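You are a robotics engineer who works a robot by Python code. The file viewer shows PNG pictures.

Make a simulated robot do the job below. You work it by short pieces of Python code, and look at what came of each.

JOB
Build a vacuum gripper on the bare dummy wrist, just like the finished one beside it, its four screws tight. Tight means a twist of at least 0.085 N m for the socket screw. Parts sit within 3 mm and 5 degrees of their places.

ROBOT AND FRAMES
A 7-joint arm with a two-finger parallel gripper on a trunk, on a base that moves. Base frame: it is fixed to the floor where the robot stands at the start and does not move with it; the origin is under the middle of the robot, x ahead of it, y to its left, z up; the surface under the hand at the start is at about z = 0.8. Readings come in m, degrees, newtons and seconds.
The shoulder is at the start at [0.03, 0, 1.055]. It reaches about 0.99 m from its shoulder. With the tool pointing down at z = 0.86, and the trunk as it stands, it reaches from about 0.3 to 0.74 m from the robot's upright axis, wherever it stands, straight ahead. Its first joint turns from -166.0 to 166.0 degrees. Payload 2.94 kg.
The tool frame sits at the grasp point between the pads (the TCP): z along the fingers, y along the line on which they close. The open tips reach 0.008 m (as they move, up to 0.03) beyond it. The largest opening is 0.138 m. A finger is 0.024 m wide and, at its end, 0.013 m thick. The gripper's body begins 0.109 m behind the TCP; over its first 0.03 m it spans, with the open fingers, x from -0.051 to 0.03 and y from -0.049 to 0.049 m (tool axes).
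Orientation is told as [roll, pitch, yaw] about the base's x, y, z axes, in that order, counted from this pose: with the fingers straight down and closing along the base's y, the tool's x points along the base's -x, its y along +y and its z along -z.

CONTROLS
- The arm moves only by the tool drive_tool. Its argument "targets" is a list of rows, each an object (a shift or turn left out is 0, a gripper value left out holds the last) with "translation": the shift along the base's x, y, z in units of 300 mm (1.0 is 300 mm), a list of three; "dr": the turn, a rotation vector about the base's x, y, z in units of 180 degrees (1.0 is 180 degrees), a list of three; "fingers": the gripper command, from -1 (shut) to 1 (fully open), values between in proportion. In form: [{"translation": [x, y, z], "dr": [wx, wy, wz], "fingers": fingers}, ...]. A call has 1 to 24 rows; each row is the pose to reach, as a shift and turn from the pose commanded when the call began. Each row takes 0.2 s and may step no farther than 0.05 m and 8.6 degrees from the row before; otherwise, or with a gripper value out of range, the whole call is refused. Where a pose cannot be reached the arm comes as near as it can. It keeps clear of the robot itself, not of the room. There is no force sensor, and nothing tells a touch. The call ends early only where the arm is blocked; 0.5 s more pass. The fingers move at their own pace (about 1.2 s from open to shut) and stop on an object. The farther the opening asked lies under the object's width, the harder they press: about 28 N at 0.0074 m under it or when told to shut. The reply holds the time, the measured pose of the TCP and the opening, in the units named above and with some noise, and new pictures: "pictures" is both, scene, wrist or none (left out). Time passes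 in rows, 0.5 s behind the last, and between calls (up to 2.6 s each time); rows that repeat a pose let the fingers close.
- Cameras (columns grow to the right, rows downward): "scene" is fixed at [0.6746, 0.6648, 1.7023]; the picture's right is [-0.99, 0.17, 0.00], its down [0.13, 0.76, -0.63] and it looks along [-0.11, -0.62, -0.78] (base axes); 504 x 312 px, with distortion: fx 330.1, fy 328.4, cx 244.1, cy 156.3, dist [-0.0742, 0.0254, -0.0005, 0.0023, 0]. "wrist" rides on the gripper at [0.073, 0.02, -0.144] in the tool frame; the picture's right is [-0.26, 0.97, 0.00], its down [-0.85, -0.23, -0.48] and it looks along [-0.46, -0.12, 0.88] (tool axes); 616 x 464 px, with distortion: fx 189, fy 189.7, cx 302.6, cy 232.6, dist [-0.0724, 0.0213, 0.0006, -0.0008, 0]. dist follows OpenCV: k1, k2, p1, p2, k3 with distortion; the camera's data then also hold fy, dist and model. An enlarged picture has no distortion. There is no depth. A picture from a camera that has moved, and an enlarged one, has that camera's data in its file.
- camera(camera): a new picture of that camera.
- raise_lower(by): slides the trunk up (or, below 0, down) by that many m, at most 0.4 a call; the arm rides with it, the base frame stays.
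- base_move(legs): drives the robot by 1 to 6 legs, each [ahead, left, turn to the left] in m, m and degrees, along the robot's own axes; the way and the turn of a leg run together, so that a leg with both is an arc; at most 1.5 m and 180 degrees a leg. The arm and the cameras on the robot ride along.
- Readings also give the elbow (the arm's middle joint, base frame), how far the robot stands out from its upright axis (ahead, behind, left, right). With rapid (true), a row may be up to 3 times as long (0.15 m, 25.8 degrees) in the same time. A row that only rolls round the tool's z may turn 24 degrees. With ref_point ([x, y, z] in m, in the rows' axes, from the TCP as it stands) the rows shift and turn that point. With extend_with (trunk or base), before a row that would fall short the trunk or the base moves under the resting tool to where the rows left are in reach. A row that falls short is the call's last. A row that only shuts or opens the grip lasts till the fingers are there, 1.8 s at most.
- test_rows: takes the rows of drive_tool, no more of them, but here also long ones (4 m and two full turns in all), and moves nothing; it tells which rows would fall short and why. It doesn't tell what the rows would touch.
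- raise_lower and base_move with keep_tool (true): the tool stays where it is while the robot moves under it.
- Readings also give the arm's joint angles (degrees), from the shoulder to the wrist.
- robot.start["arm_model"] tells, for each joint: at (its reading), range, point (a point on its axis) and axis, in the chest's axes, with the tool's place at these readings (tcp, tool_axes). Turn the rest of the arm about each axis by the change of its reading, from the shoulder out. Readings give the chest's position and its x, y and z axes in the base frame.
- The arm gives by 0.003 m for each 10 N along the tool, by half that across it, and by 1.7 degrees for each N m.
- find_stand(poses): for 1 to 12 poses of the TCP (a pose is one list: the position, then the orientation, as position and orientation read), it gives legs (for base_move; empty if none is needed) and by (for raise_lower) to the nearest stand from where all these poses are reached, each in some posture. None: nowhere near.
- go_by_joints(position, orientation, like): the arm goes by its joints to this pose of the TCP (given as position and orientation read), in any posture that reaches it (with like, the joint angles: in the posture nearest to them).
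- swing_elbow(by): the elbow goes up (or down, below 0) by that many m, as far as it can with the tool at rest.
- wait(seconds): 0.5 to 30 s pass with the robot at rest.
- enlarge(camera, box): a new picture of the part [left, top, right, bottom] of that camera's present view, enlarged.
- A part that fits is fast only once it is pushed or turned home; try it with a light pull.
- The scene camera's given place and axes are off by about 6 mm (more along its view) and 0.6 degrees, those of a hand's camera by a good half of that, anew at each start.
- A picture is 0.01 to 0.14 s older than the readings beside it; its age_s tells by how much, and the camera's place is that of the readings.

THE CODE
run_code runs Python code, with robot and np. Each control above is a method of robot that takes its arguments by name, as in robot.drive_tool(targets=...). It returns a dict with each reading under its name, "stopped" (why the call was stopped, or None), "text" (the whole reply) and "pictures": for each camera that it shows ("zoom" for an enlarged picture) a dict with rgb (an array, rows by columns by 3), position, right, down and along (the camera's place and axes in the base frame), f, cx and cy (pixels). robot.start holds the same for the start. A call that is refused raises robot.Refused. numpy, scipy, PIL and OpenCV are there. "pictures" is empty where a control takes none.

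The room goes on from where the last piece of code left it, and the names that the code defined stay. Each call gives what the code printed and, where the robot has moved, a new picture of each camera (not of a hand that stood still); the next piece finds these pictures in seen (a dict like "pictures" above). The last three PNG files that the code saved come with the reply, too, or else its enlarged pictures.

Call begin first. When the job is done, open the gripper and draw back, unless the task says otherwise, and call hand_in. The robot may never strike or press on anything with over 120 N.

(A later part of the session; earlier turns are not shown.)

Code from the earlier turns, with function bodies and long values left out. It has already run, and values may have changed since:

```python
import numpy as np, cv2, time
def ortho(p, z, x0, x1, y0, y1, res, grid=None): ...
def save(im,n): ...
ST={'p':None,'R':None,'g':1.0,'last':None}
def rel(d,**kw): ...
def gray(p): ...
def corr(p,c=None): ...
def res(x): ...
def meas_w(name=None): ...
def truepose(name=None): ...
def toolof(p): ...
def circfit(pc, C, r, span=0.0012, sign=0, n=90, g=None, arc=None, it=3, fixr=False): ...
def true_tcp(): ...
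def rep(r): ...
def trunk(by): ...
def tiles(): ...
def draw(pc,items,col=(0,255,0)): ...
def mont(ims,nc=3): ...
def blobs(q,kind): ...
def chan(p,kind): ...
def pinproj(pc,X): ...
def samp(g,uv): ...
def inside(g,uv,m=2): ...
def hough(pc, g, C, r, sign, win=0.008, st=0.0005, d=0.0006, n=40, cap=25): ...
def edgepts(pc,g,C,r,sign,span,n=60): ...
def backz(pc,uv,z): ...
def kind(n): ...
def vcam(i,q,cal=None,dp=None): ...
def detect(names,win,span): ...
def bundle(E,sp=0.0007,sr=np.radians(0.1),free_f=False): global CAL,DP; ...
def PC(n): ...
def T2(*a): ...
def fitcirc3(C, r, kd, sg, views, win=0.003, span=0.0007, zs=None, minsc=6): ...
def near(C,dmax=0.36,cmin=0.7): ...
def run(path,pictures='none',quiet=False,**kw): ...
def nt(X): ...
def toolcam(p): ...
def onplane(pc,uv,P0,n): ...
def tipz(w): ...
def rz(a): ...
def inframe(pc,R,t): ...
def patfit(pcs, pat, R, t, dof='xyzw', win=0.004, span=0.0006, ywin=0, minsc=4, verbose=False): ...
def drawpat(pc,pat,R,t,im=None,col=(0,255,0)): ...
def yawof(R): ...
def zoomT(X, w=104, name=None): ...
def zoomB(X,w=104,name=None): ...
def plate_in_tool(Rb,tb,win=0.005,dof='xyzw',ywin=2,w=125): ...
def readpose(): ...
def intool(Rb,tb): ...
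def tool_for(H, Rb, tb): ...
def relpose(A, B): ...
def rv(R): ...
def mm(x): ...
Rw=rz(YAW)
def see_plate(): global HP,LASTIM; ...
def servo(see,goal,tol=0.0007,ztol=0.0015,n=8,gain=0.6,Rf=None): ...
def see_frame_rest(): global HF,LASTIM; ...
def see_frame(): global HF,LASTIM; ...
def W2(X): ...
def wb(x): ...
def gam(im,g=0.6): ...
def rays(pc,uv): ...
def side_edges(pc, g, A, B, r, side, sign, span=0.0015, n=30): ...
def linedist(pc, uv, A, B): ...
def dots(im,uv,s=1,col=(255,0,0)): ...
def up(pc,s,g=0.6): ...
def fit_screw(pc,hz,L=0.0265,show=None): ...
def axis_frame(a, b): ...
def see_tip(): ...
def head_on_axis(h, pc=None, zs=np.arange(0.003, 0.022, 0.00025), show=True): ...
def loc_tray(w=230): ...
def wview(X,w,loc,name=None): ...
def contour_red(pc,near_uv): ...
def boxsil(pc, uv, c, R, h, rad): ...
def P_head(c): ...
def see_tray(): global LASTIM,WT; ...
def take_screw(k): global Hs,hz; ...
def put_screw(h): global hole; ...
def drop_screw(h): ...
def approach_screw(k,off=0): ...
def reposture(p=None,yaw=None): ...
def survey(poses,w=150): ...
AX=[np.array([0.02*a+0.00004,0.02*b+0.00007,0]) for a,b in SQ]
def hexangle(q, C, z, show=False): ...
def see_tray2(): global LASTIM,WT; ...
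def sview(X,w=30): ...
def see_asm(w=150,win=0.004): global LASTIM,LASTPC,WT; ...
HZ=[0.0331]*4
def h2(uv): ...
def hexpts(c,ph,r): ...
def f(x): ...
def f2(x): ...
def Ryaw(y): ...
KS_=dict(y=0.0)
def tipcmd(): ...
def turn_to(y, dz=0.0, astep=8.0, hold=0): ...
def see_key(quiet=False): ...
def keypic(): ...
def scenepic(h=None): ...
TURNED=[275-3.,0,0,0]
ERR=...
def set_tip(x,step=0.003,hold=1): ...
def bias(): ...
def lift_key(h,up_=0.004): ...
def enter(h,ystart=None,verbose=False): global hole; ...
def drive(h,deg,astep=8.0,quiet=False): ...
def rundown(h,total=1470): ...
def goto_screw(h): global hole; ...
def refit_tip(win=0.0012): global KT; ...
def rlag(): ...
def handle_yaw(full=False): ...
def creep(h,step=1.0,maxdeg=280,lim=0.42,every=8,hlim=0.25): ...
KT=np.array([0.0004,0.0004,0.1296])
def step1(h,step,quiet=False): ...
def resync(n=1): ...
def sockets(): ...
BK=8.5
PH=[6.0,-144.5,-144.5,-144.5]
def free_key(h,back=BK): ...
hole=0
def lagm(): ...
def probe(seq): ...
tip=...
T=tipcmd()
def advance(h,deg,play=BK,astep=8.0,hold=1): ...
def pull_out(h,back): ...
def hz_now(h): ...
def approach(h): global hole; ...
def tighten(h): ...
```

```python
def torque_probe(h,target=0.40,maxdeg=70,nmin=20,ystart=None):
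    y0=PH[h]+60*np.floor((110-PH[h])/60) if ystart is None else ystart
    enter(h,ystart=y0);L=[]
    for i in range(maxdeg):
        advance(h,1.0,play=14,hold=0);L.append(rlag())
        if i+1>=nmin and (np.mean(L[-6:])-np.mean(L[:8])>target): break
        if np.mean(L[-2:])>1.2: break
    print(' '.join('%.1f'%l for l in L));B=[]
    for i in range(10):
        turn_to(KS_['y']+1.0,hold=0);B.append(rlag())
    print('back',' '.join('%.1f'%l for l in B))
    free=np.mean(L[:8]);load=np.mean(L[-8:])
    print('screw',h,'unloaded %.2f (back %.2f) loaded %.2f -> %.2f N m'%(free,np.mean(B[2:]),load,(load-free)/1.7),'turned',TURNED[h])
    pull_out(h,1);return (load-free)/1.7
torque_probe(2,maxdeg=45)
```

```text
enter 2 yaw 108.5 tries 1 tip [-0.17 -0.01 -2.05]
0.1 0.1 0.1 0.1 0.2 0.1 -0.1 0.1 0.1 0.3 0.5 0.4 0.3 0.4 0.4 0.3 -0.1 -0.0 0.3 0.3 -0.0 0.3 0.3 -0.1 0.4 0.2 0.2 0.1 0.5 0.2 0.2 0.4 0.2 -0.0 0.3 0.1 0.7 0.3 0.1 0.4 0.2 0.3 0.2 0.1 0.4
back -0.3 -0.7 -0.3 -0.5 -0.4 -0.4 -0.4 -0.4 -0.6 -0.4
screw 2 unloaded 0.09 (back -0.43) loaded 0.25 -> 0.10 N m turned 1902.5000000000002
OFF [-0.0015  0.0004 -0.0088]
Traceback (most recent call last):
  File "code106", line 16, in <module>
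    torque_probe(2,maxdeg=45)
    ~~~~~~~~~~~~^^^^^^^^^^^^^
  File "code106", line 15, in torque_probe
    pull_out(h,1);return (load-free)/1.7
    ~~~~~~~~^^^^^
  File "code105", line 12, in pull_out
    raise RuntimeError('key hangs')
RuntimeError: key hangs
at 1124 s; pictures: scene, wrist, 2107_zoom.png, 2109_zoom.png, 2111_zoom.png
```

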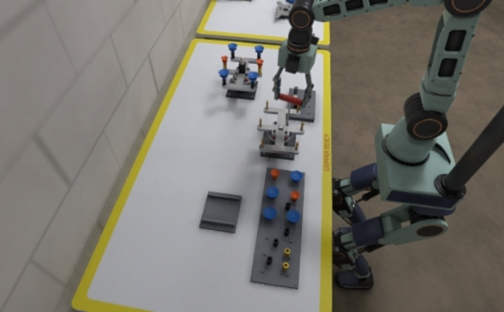

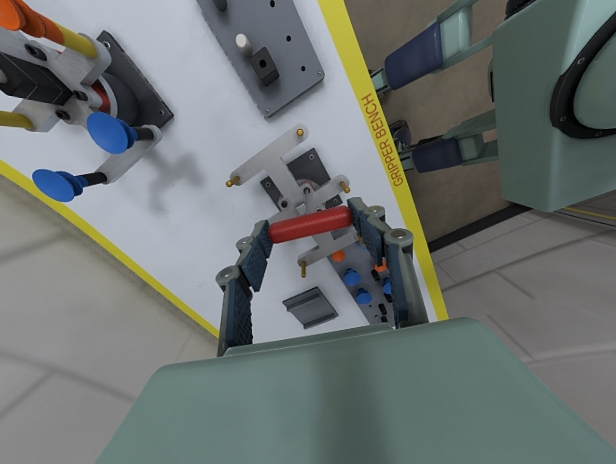

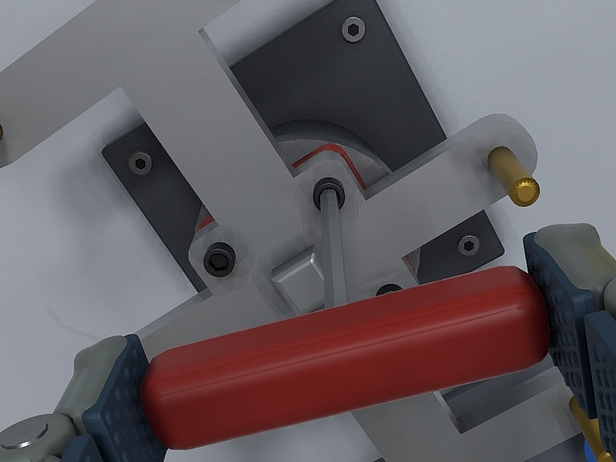

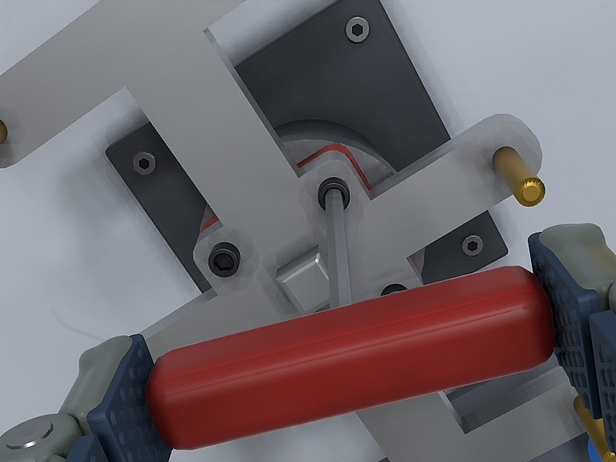

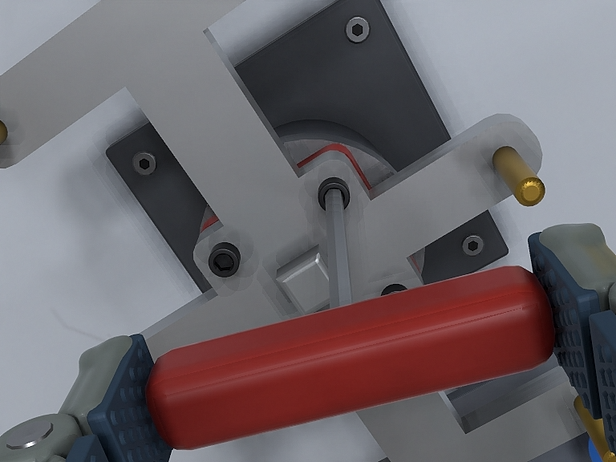

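```python
rel([0,0,-0.006],step=0.002,hold=1);see_key()
for i in range(25):
    turn_to(KS_['y']-2.0,hold=0);l=rlag();_,tip=see_key(True)
    print('yaw %.1f lag %.2f %.2f'%(KS_['y'],l,KS_['lag']),mm(tip-AX[2]-[0,0,0.028]),mm(tipcmd()-AX[2]-[0,0,0.028]))
    if tipcmd()[2]-tip[2]<0.0009: break
save(mont([keypic(),scenepic()],2),'a')
```

```text
tip [-0.35 -0.98 -2.45] cmd [0.31 0.72 0.97] yaw 74.5 lag -0.18 (175, 239, 0.075)
yaw 72.5 lag 0.50 0.49 [-0.48 -1.1  -2.25] [0.31 0.72 0.97]
yaw 70.5 lag 0.30 0.20 [-0.53 -1.16 -2.29] [0.31 0.72 0.97]
yaw 68.5 lag -0.10 -0.05 [-0.67 -1.15 -1.98] [0.31 0.72 0.97]
yaw 66.5 lag 0.30 0.26 [-0.68 -1.07 -2.03] [0.31 0.72 0.97]
yaw 64.5 lag 0.40 0.34 [-0.62 -1.02 -2.35] [0.31 0.72 0.97]
yaw 62.5 lag 0.20 0.19 [-0.82 -0.97 -1.84] [0.31 0.72 0.97]
yaw 60.5 lag 0.50 0.47 [-0.55 -1.04 -2.62] [0.31 0.72 0.97]
yaw 58.5 lag 0.20 0.17 [-0.82 -1.05 -2.22] [0.31 0.72 0.97]
yaw 56.5 lag 0.30 0.11 [-0.84 -0.97 -2.19] [0.31 0.72 0.97]
yaw 54.5 lag 0.10 0.12 [-0.69 -0.96 -2.51] [0.31 0.72 0.97]
yaw 52.5 lag 0.50 0.53 [-0.87 -0.85 -2.19] [0.31 0.72 0.97]
yaw 50.5 lag 0.40 0.57 [-1.01 -0.93 -2.06] [0.31 0.72 0.97]
yaw 48.5 lag 0.40 0.46 [-1.01 -0.83 -2.13] [0.31 0.72 0.97]
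yaw 46.5 lag 0.40 0.44 [-1.14 -0.79 -1.91] [0.31 0.72 0.97]
yaw 44.5 lag 0.30 0.32 [-1.28 -0.82 -1.72] [0.31 0.72 0.97]
yaw 42.5 lag 0.20 0.16 [-1.01 -0.68 -2.33] [0.31 0.72 0.97]
yaw 40.5 lag 0.20 0.22 [-1.19 -0.75 -2.09] [0.31 0.72 0.97]
yaw 38.5 lag 0.40 0.49 [-1.16 -0.66 -2.06] [0.31 0.72 0.97]
yaw 36.5 lag 0.20 0.14 [-1.28 -0.67 -2.02] [0.31 0.72 0.97]
yaw 34.5 lag 0.40 0.40 [-1.23 -0.62 -2.09] [0.31 0.72 0.97]
yaw 32.5 lag 0.40 0.32 [-1.16 -0.72 -2.53] [0.31 0.72 0.97]
yaw 30.5 lag 0.30 0.35 [-1.26 -0.54 -2.2 ] [0.31 0.72 0.97]
yaw 28.5 lag 0.20 0.17 [-1.27 -0.45 -2.18] [0.31 0.72 0.97]
yaw 26.5 lag 0.40 0.44 [-1.48 -0.51 -2.02] [0.31 0.72 0.97]
yaw 24.5 lag 0.20 0.39 [-1.35 -0.6  -2.46] [0.31 0.72 0.97]
at 1139 s; pictures: scene, wrist, a.png
```

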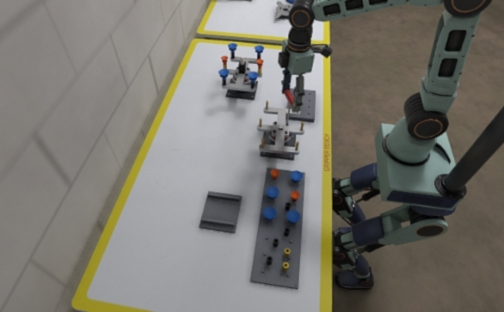

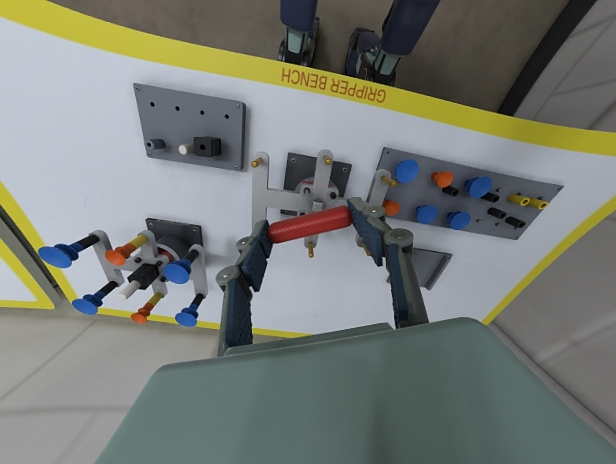

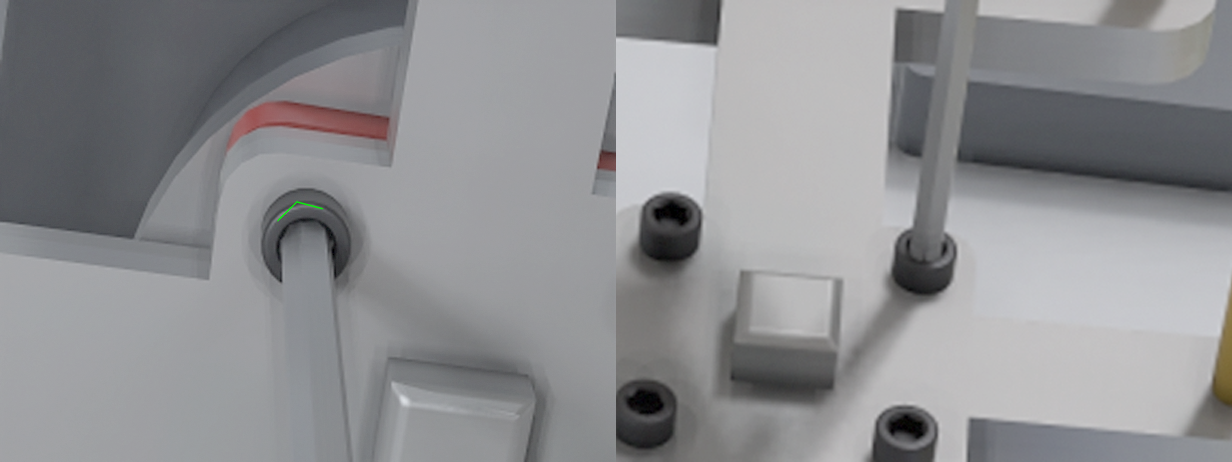

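```python
TURNED[2]=1902.5-11+50;YW=KS_['y']
rel([0,0,0.005],step=0.002,hold=1);see_key()
for i in range(8):
    turn_to(KS_['y']+2.5,hold=0);l=rlag();_,tip=see_key(True)
    print('yaw %.1f lag %.2f %.2f'%(KS_['y'],l,KS_['lag']),mm(tip-AX[2]-[0,0,0.028]),mm(tipcmd()-AX[2]-[0,0,0.028]))
    if tip[2]>0.029: break
save(mont([keypic(),scenepic()],2),'a');print(handle_yaw())
```

```text
OFF [-0.0029 -0.0004 -0.0078]
tip [-1.42 -0.39 -2.2 ] cmd [0.31 0.72 5.97] yaw 24.5 lag 0.0 (174, 219, 0.045)
OFF [-0.0011 -0.0007 -0.0073]
yaw 27.0 lag -0.90 -1.07 [-1.45 -0.44 -2.1 ] [0.31 0.72 5.97]
OFF [-0.0013 -0.0002 -0.0073]
yaw 29.5 lag -0.70 -0.76 [-1.44 -0.6  -1.99] [0.31 0.72 5.97]
OFF [-0.0009 -0.0006 -0.0073]
yaw 32.0 lag -0.70 -0.71 [-1.39 -0.61 -2.14] [0.31 0.72 5.97]
OFF [-0.0008 -0.0004 -0.0072]
yaw 34.5 lag -0.20 -0.20 [-1.48 -0.79 -1.89] [0.31 0.72 5.97]
OFF [-0.0006 -0.0009 -0.0077]
yaw 37.0 lag -0.60 -0.70 [-1.23 -0.67 -1.93] [0.31 0.72 5.97]
yaw 39.5 lag -0.50 -0.40 [ 1.22 -0.59  6.14] [0.31 0.72 5.97]
[ 0.14  -0.641]
at 1143 s; pictures: scene, wrist, a.png
```

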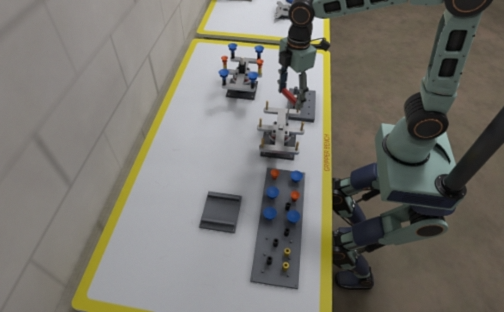

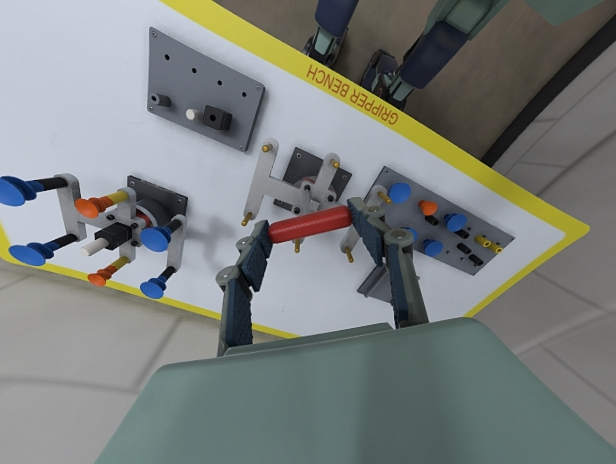

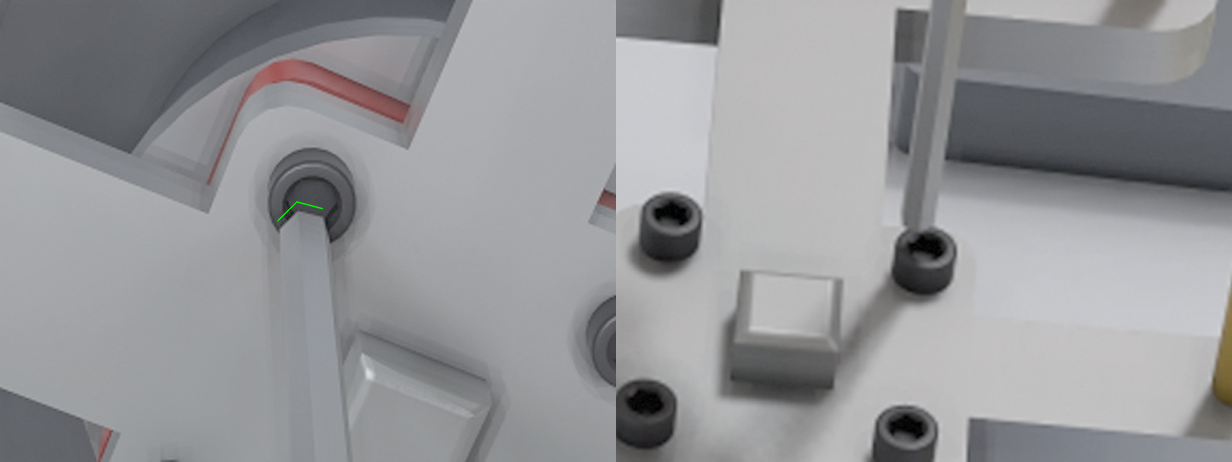

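```python
T=tipcmd();set_tip([T[0],T[1],0.075],step=0.01);turn_to(0);PH[2]=48.5;save(sockets(),'a');print(PH);refit_tip(0.002);save(keypic(),'b')
```

```text
(314, 387, 0.06)
[52.0, -144.5, 48.5, -144.5]
tip in hand [  1.65   0.25 129.6 ] -> [  0.7    0.15 129.6 ] 52.695347
at 1147 s; pictures: scene, wrist, a.png, b.png
```

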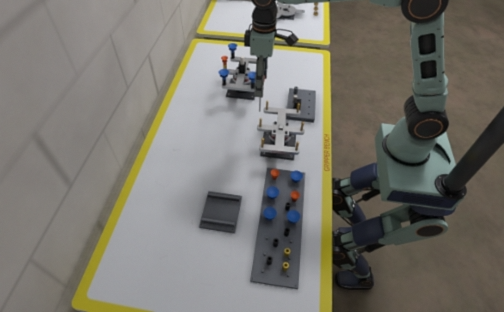

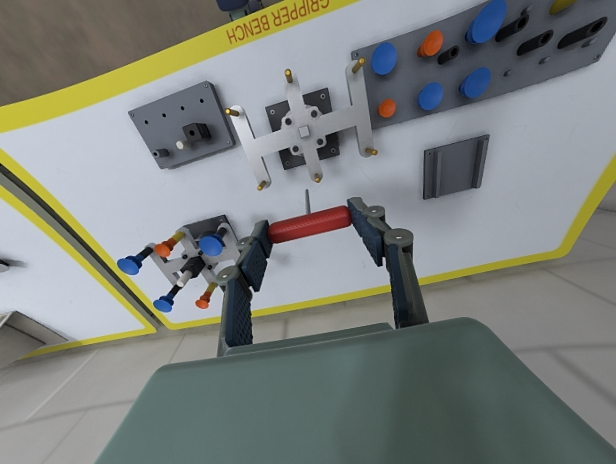

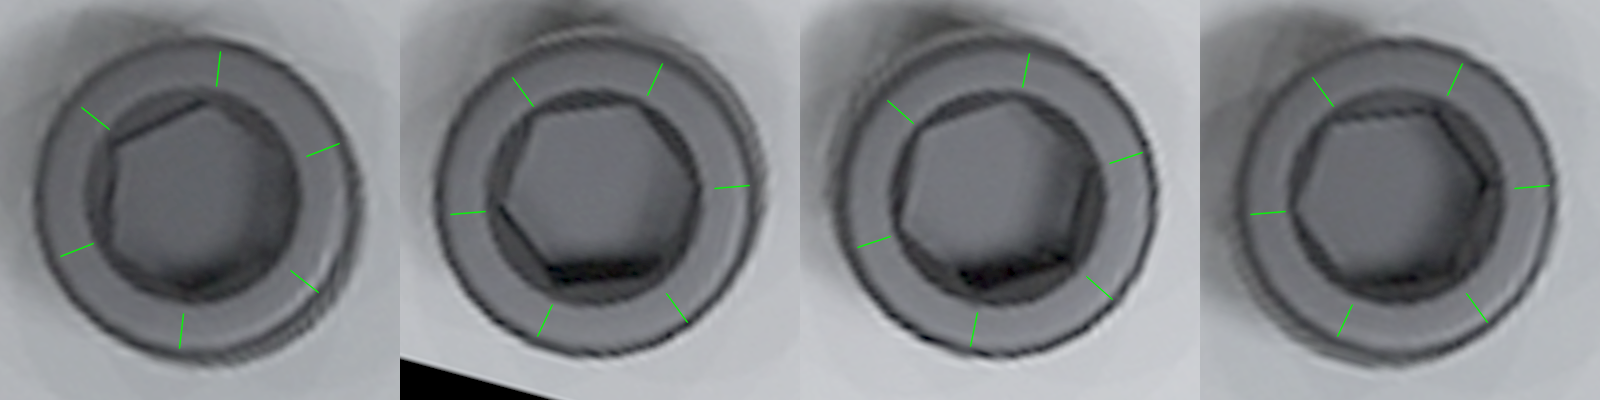

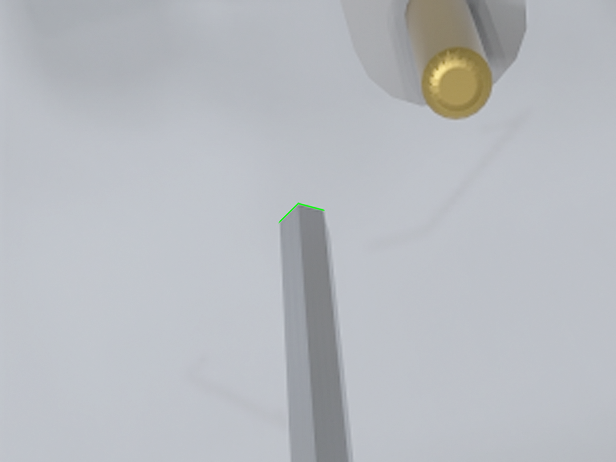

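```python
def socket_pic(h):
    T=tipcmd();set_tip([T[0],T[1],0.072],step=0.012,hold=0)
    off=rz(KS_['y'])@np.array([0.0775,-0.0146,0]);set_tip(AX[h]+off+[0,0,0.072],step=0.025)
    R,t,info=see_asm(125)
    pc=inframe(toolcam(zoomT(R@(AX[h]+[0,0,0.028])+t,30)),R,t)
    q=inframe(pc,np.eye(3),AX[h]);o=ortho(q,HZ[h]-0.0012,-0.006,0.006,-0.006,0.006,0.00003)[:400,:400]
    g=cv2.GaussianBlur(cv2.cvtColor(o,cv2.COLOR_RGB2GRAY).astype(np.float32),(0,0),2.0)
    gx=cv2.Sobel(g,cv2.CV_32F,1,0);gy=cv2.Sobel(g,cv2.CV_32F,0,1);yy,xx=np.mgrid[:400,:400];rr=np.hypot(xx-200,yy-200)
    m=(rr>60)&(rr<97);th=np.arctan2(-gx,-gy);w=(gx**2+gy**2)*m
    z=(w*np.exp(6j*th)).sum();ang=(np.degrees(np.angle(z))/6+30)%60
    im=gam(o,0.55).copy()
    for k in range(6):
        a=np.radians(ang+60*k);cv2.line(im,(int(200-np.sin(a)*115),int(200-np.cos(a)*115)),(int(200-np.sin(a)*150),int(200-np.cos(a)*150)),(0,255,0),1,cv2.LINE_AA)
    return ang,abs(z)/w.sum(),im
ims=[]
for h in range(4):
    a,qual,im=socket_pic(h);print(h,round(a,1),round(qual,2),PH[h]%60);ims.append(im)
save(np.hstack(ims),'a')
```

```text
0 54.8 0.43 52.0
1 35.4 0.47 35.5
2 47.2 0.44 48.5
3 36.2 0.52 35.5
at 1153 s; pictures: scene, wrist, a.png
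```

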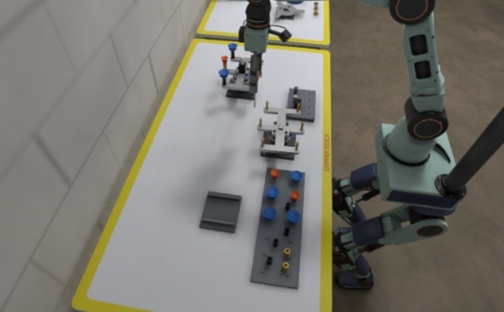

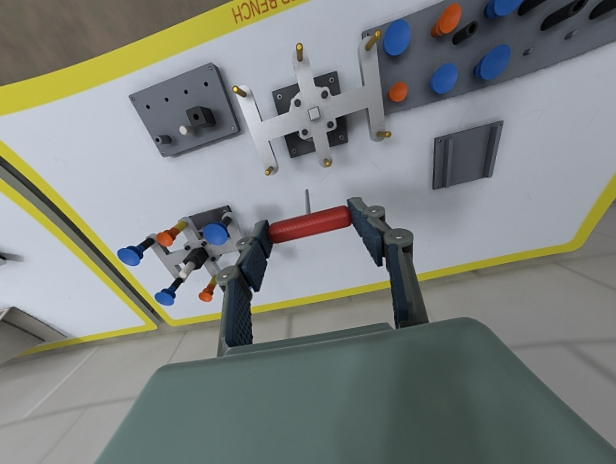

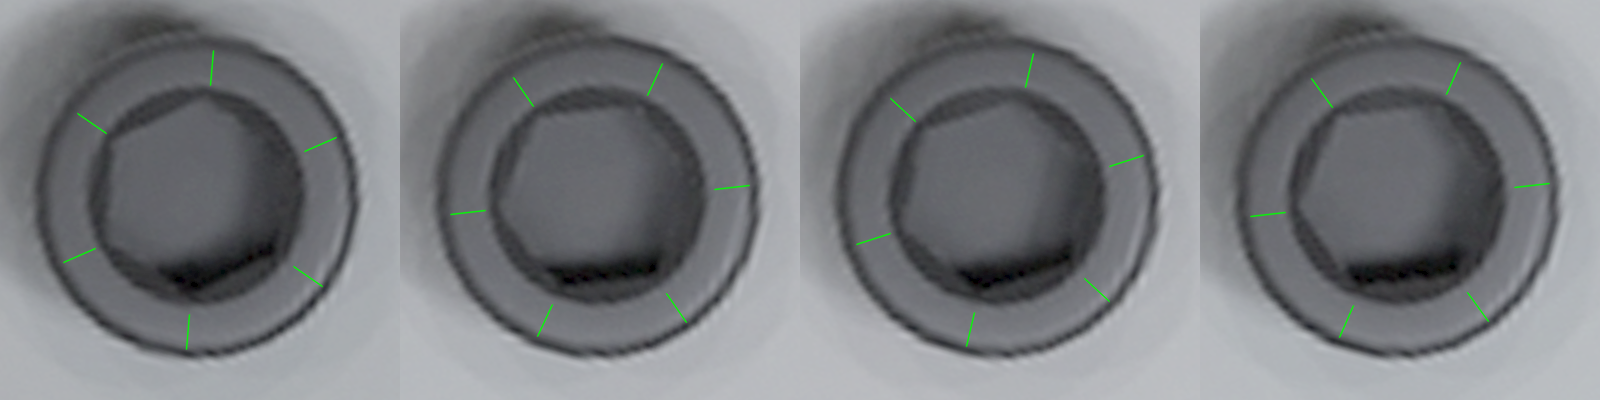

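```python
def pull_out(h,back):
    turn_to(KS_['y']+back,astep=4,hold=1);tot=0
    rel([0,0,0.0055],step=0.002,hold=1,quiet=True);_,tip=see_key(True)
    if tip[2]-HZ[h]<0.0008:
        rel([0,0,0.003],step=0.002,hold=1,quiet=True);_,tip=see_key(True)
        while tip[2]-HZ[h]<0.0008:
            if tot>=20: rel([0,0,-0.007]);raise RuntimeError('key hangs')
            T=ST['p']+ST['R']@KT;R=rz(2.5)@ST['R'];run([(T-R@KT,R,None)]*2,quiet=True);KS_['y']+=2.5;tot+=2.5;_,tip=see_key(True)
        print('  key hung; freed after',tot,'more degrees back')
    rel([0,0,0.002])
def read_socket(h):
    a,qual,im=socket_pic(h);d=(a-PH[h]+30)%60-30;PH[h]+=d;TURNED[h]-=d;return d
def bite(h,deg,step=1.5):
    approach(h);y0=PH[h]+60*np.floor((60-PH[h])/60);enter(h,ystart=y0);t0=TURNED[h];L=[]
    n=int(round((deg+BK)/step))
    for i in range(n):
        advance(h,step,hold=1);L.append(rlag())
    turn_to(KS_['y']+1.5,hold=1);b=rlag()
    pull_out(h,BK-1.5);d=read_socket(h);k=int(7/step)
    print('screw',h,'%.0f -> %.0f (asked %.0f)'%(t0,TURNED[h],TURNED[h]+d),'unloaded %.2f loaded %.2f back %.2f'%(np.mean(L[:k]),np.mean(L[-8:]),b),'|',' '.join('%.1f'%l for l in L))
    return (np.mean(L[-8:])-np.mean(L[:k]))/1.7,TURNED[h]-t0
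approach(1);_,tip=see_key();ERR[:]=[tipcmd()-tip]*2
enter(1,ystart=PH[1]+60*np.floor((160-PH[1])/60));advance(1,1750-TURNED[1]+BK);see_key();pull_out(1,BK);turn_to(20);print(read_socket(1),TURNED)
for i in range(4): bite(1,22)
```

```text
tip [-1.09  0.82 12.37] cmd [ 0.31  0.72 12.98] yaw 0 lag 0.01 (195, 224, 0.041)
 enter 1 yaw 155.5 tries 6 tip [ 0.01 -0.37 -2.23]
tip [ 0.17 -0.08 -2.1 ] cmd [ 2.17  0.58 -2.18] yaw -138.5 lag -0.03 (251, 291, 0.04)
1.8988494873046875 [1868.0, np.float64(1748.1011505126953), 1941.5, 1464.5]
 enter 1 yaw 51.9 tries 1 tip [ 0.27  0.2  -2.52]
screw 1 1748 -> 1768 (asked 1770) unloaded -0.05 loaded 0.05 back -0.10 | -0.1 -0.1 0.0 0.0 0.0 0.0 -0.2 0.1 -0.1 0.0 -0.1 0.2 0.0 0.0 -0.1 -0.1 0.0 0.2 0.2 0.2
 enter 1 yaw 31.9 tries 7 tip [-0.14  0.12 -2.12]
screw 1 1768 -> 1789 (asked 1790) unloaded -0.00 loaded -0.00 back -0.05 | -0.1 -0.1 -0.2 0.2 0.0 0.0 -0.1 -0.1 -0.1 -0.1 0.1 0.0 0.0 -0.2 -0.2 0.0 0.1 0.0 0.0 -0.1
 enter 1 yaw 10.5 tries 4 tip [-0.2   0.11 -2.22]
screw 1 1789 -> 1810 (asked 1811) unloaded -0.05 loaded -0.02 back -0.15 | -0.0 -0.0 0.1 -0.1 -0.0 -0.0 0.1 0.2 0.1 0.2 0.1 -0.0 -0.0 -0.0 -0.0 -0.0 0.2 0.1 -0.1 -0.0
 enter 1 yaw 50.4 tries 1 tip [-0.25  0.12 -2.16]
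screw 1 1810 -> 1826 (asked 1831) unloaded 0.07 loaded 0.14 back -0.23 | 0.1 0.1 0.1 0.1 0.1 0.1 0.2 -0.0 0.1 0.1 0.2 0.1 0.2 0.1 0.3 0.1 -0.0 0.2 0.2 0.2
at 1277 s; pictures: scene, wrist, 2407_zoom.png, 2411_zoom.png, 2412_zoom.png
```

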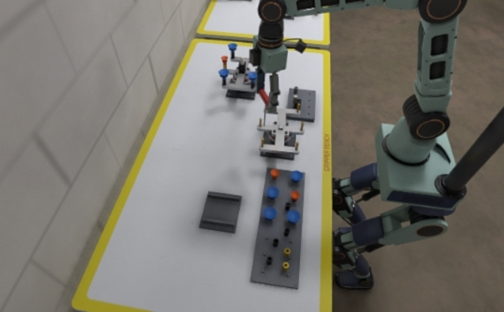

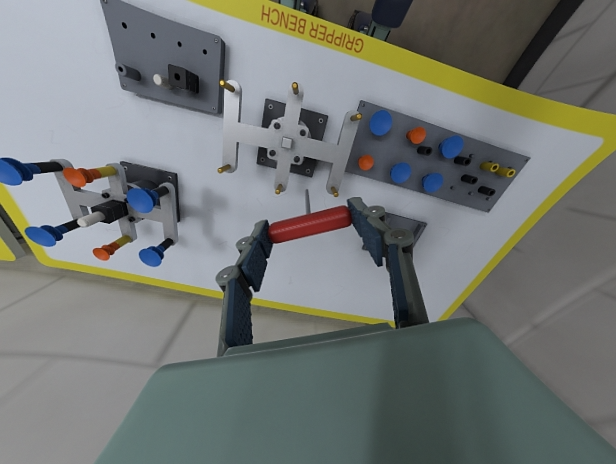

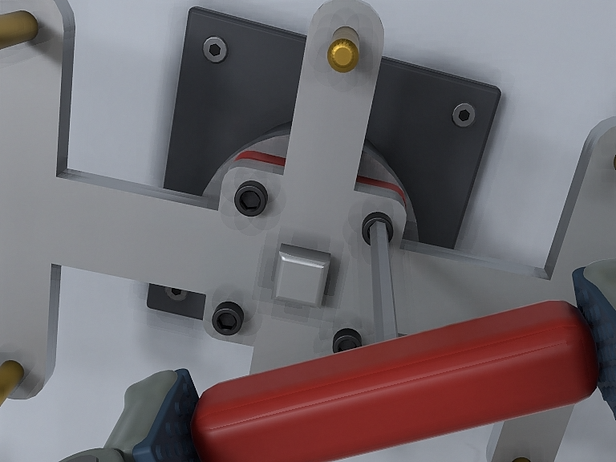

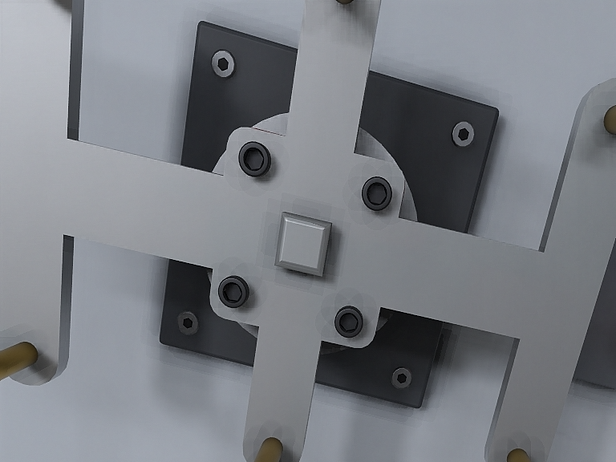

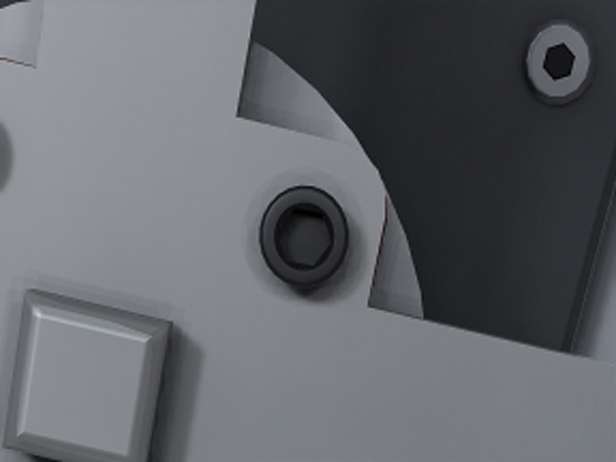

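```python
for i in range(4):
    tq,adv=bite(1,22)
    if tq>0.22 or adv<6: break
```

```text
enter 1 yaw 33.5 tries 1 tip [-0.12 -0.19 -2.29]
screw 1 1826 -> 1841 (asked 1848) unloaded 0.12 loaded 0.28 back -0.31 | 0.2 -0.0 0.2 0.1 0.1 0.1 0.3 0.2 0.3 0.1 0.2 0.4 0.4 0.3 0.4 0.3 0.2 0.2 0.2 0.3
 enter 1 yaw 19.0 tries 4 tip [-0.16  0.   -1.95]
screw 1 1841 -> 1855 (asked 1862) unloaded 0.06 loaded 0.34 back -0.12 | -0.0 0.2 0.1 -0.0 0.1 0.2 0.1 0.2 0.2 0.3 0.4 0.3 0.4 0.4 0.2 0.3 0.4 0.6 0.2 0.4
 enter 1 yaw 5.0 tries 1 tip [-0.23  0.39 -2.01]
screw 1 1855 -> 1871 (asked 1876) unloaded -0.11 loaded 0.11 back -0.41 | -0.1 -0.1 -0.1 -0.1 0.2 0.1 0.2 -0.0 0.2 0.2 0.5 0.2 0.2 -0.1 0.2 0.3 -0.1 0.2 -0.0 0.2
 enter 1 yaw 48.9 tries 5 tip [-0.35 -0.12 -2.06]
screw 1 1871 -> 1886 (asked 1893) unloaded -0.07 loaded 0.46 back -0.24 | -0.1 -0.0 -0.0 -0.0 0.2 -0.0 0.3 0.6 0.2 0.4 0.5 0.4 0.4 0.7 0.4 0.4 0.6 0.5 0.7 0.3
at 1370 s; pictures: scene, wrist, 2574_zoom.png, 2578_zoom.png, 2579_zoom.png
```

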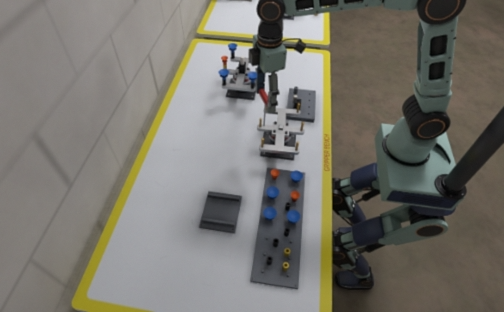

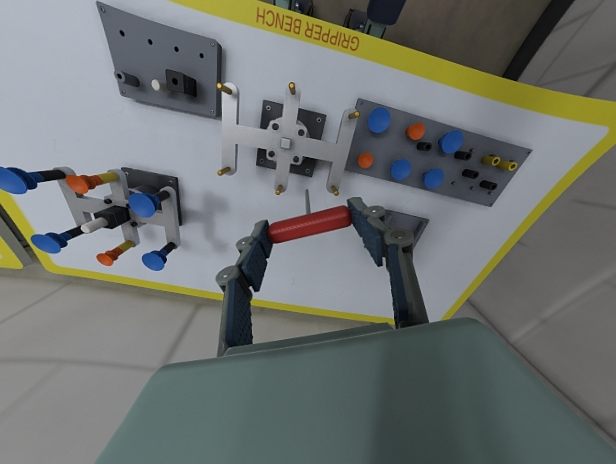

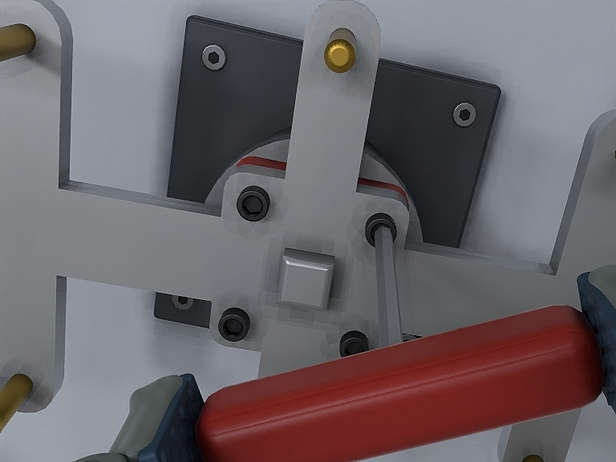

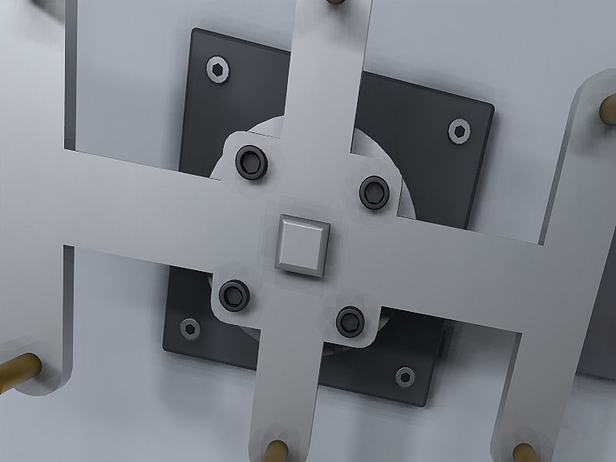

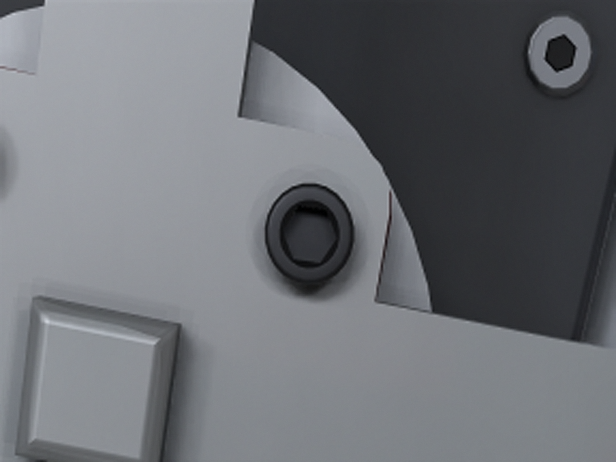

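```python
approach(3);refit_tip(0.0015);_,tip=see_key();ERR[:]=[tipcmd()-tip]*2
enter(3,ystart=PH[3]+60*np.floor((160-PH[3])/60));advance(3,1750-TURNED[3]+BK);see_key();pull_out(3,BK)
turn_to(PH[3]+60*np.floor((120-PH[3])/60));enter(3,ystart=KS_['y']);advance(3,1800-TURNED[3]+BK);see_key();pull_out(3,BK);print(read_socket(3),TURNED)
for i in range(4):
    tq,adv=bite(3,24)
    if tq>0.22 or adv<6: break
```

```text
tip in hand [  0.7    0.15 129.6 ] -> [  0.75   0.15 129.6 ] 121.82907
tip [ 0.27  0.56 13.76] cmd [ 1.6  -0.83 12.98] yaw 27.4 lag -0.18 (261, 330, 0.059)
 enter 3 yaw 155.5 tries 1 tip [ 0.08  0.12 -2.3 ]
tip [ 0.16  0.05 -2.33] cmd [ 1.35 -1.48 -4.07] yaw -138.5 lag -0.32 (255, 279, 0.06)
 enter 3 yaw 110.0 tries 4 tip [-0.   -0.2  -2.31]
tip [-0.14 -0.04 -2.22] cmd [ 1.63 -1.84 -3.62] yaw 51.5 lag 0.03 (243, 297, 0.04)
1.6304874420166016 [1868.0, np.float64(1886.1627731323242), 1941.5, np.float64(1798.3695125579834)]
 enter 3 yaw 1.6 tries 1 tip [-0.07 -0.03 -2.26]
screw 3 1798 -> 1819 (asked 1823) unloaded 0.02 loaded 0.18 back -0.13 | 0.1 0.1 0.1 -0.1 0.1 -0.0 0.1 -0.1 -0.0 -0.0 0.3 0.2 0.1 0.2 0.2 0.3 0.3 0.2 0.2 0.1 0.2 0.2
 enter 3 yaw 41.3 tries 2 tip [ 0.03  0.1  -2.24]
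screw 3 1819 -> 1836 (asked 1843) unloaded 0.08 loaded 0.22 back -0.22 | 0.2 0.1 0.2 -0.1 -0.1 0.1 0.1 0.2 0.3 0.1 0.3 0.3 0.5 0.2 0.3 0.3 0.1 0.2 0.4 0.1 0.2 0.3
 enter 3 yaw 23.9 tries 2 tip [ 0.    0.2  -2.16]
screw 3 1836 -> 1857 (asked 1861) unloaded 0.26 loaded 0.18 back -0.57 | 0.3 0.2 0.2 0.2 0.1 0.2 0.1 0.1 0.2 0.1 0.3 0.2 -0.1 0.2 0.3 0.1 0.3 -0.1 0.3 0.3 -0.1 0.1
 enter 3 yaw 3.1 tries 1 tip [ 0.08  0.17 -2.27]
screw 3 1857 -> 1876 (asked 1881) unloaded -0.03 loaded 0.22 back -0.36 | -0.1 -0.1 0.0 -0.1 0.1 0.0 0.1 0.3 0.0 0.3 0.0 0.0 0.1 -0.1 0.2 0.1 -0.1 0.1 0.4 0.1 0.4 0.2
at 1502 s; pictures: scene, wrist, 2781_zoom.png, 2785_zoom.png, 2786_zoom.png
```

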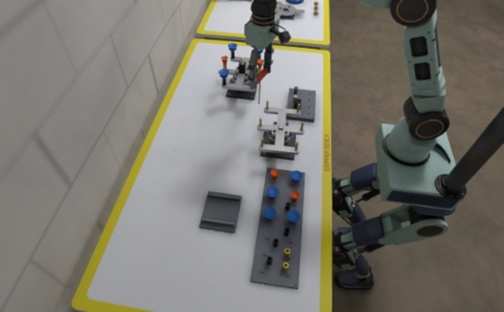

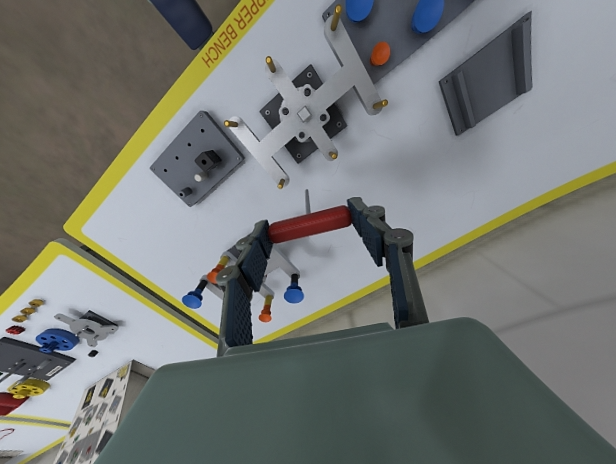

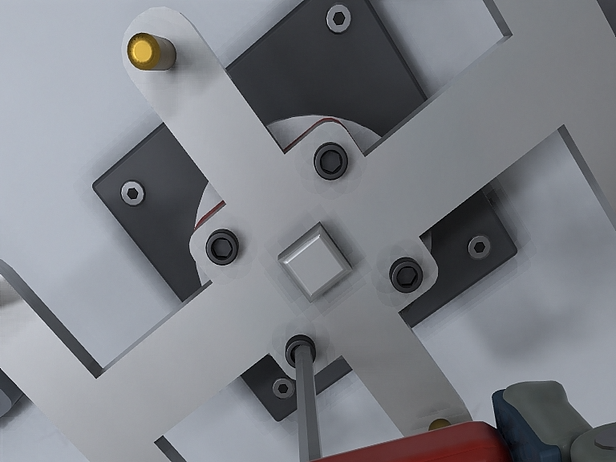

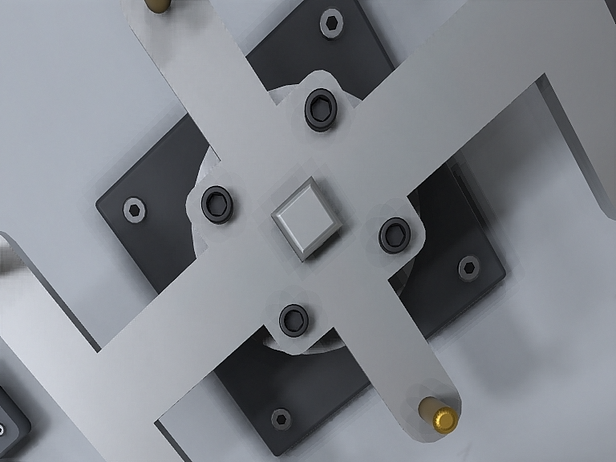

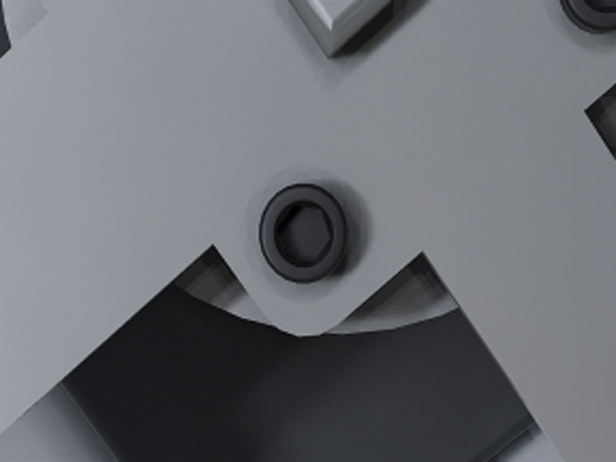

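```python
def fine(h,deg=16,step=0.25,pre=3):
    approach(h);y0=PH[h]+60*np.floor((60-PH[h])/60);enter(h,ystart=y0);t0=TURNED[h];L=[]
    advance(h,pre)
    for i in range(int(deg/step)):
        advance(h,step,hold=0);L.append(rlag())
    B=[]
    for i in range(10):
        turn_to(KS_['y']+0.25,hold=0);B.append(rlag())
    pull_out(h,BK-2.5);d=read_socket(h)
    print('screw',h,'%.0f -> %.0f (asked %.0f)'%(t0,TURNED[h],TURNED[h]+d))
    for i in range(0,len(L),16): print('  %.1f:'%(pre+i*step),' '.join('%.1f'%l for l in L[i:i+16]))
    print('  back',' '.join('%.1f'%l for l in B));return np.array(L)
PH[2]=47.2;TURNED[2]=1932.8
L2=fine(2,deg=20)
```

```text
enter 2 yaw 47.2 tries 4 tip [-0.26 -0.03 -2.3 ]
  key hung; freed after 0 more degrees back
screw 2 1933 -> 1936 (asked 1947)
  3.0: -0.1 0.2 -0.1 0.2 -0.1 0.2 -0.1 0.2 -0.1 0.2 0.1 0.2 0.1 0.2 -0.1 0.3
  7.0: 0.1 0.3 0.1 -0.2 0.1 0.4 0.3 0.2 0.4 0.2 0.4 0.6 0.4 0.3 0.3 0.2
  11.0: 0.4 0.2 0.4 0.7 0.2 0.4 0.4 0.5 0.6 0.6 0.3 0.2 0.3 0.6 0.7 0.6
  15.0: 0.5 0.6 0.0 0.3 0.4 0.5 0.6 0.3 0.4 0.6 0.7 0.3 0.5 0.7 0.5 0.7
  19.0: 0.8 0.6 0.6 0.3 0.5 0.4 0.6 0.5 0.4 0.6 0.4 0.6 0.3 0.5 0.7 0.5
  back 0.1 -0.0 0.0 -0.0 -0.1 -0.1 0.0 -0.0 -0.1 -0.0
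at 1557 s; pictures: scene, wrist, 2898_zoom.png, 2902_zoom.png, 2903_zoom.png
```

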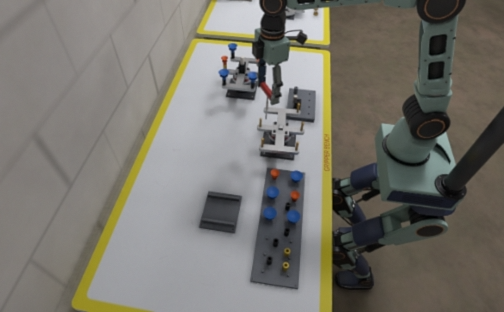

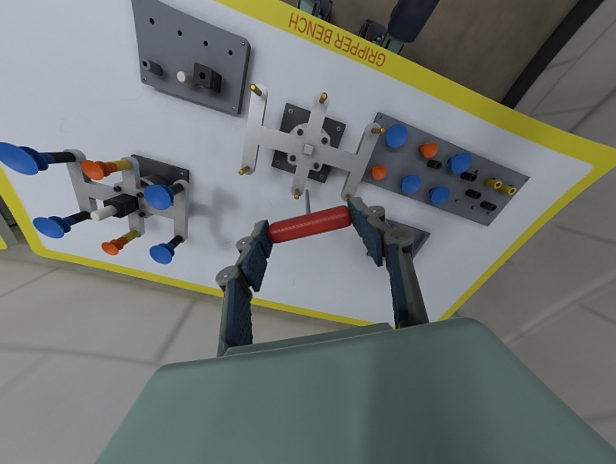

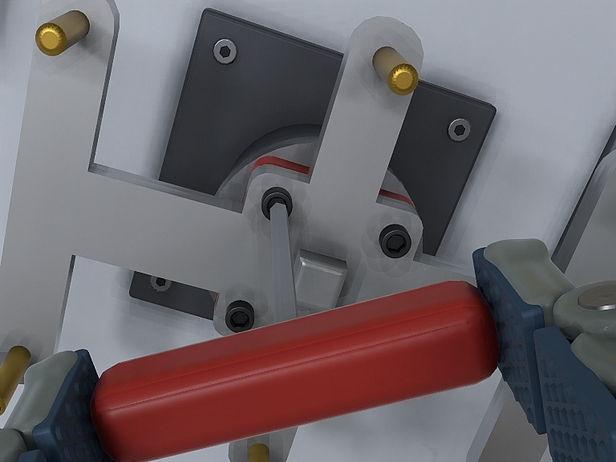

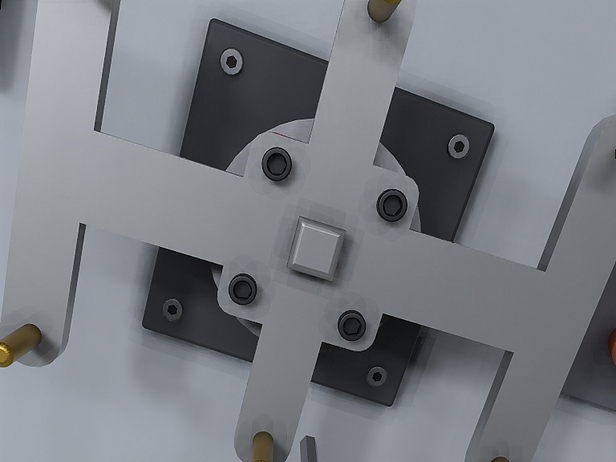

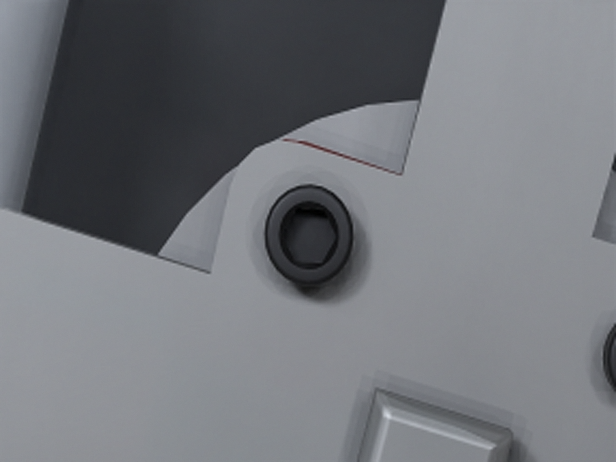

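```python
def finish(h,nmax=4):
    for i in range(nmax):
        t0=TURNED[h];L=fine(h,deg=22,step=0.5,pre=2);tq=(L[-16:].mean()-L[:9].mean())/1.7
        print('  => %.2f N m'%tq)
        if (tq>0.19 and L[-16:].mean()>0.38) or TURNED[h]-t0<5 or TURNED[h]>1925: break
finish(3)
```

```text
enter 3 yaw 43.7 tries 2 tip [-0.31 -0.46 -2.09]
screw 3 1876 -> 1885 (asked 1892)
  2.0: -0.0 0.1 0.1 0.1 0.1 0.3 0.3 0.4 0.1 0.2 -0.1 0.3 0.3 0.3 0.2 0.5
  10.0: 0.1 -0.0 0.3 0.3 0.5 0.3 0.5 0.4 0.4 0.5 0.6 0.5 0.2 0.6 0.4 0.3
  18.0: 0.5 0.4 0.8 0.6 0.4 0.4 0.5 0.2 0.4 0.8 0.6 0.3
  back -0.1 -0.3 0.2 -0.0 -0.3 -0.0 -0.3 -0.0 -0.3 -0.0
  => 0.17 N m
 enter 3 yaw 34.9 tries 2 tip [-0.47 -0.41 -2.19]
  key hung; freed after 0 more degrees back
screw 3 1885 -> 1888 (asked 1901)
  2.0: 0.1 0.1 0.2 0.3 0.1 0.3 0.3 0.4 0.5 0.1 0.1 0.2 0.3 0.4 0.3 0.3
  10.0: 0.4 0.4 0.2 0.3 0.4 0.6 0.5 0.4 0.4 0.4 0.6 0.4 0.7 0.5 0.3 0.5
  18.0: 0.3 0.5 0.7 0.7 0.4 0.8 0.6 0.6 0.6 0.1 0.5 0.8
  back 0.3 0.1 -0.2 -0.3 0.1 -0.0 -0.2 0.2 0.0 0.1
  => 0.17 N m
at 1627 s; pictures: scene, wrist, 3049_zoom.png, 3053_zoom.png, 3054_zoom.png
```

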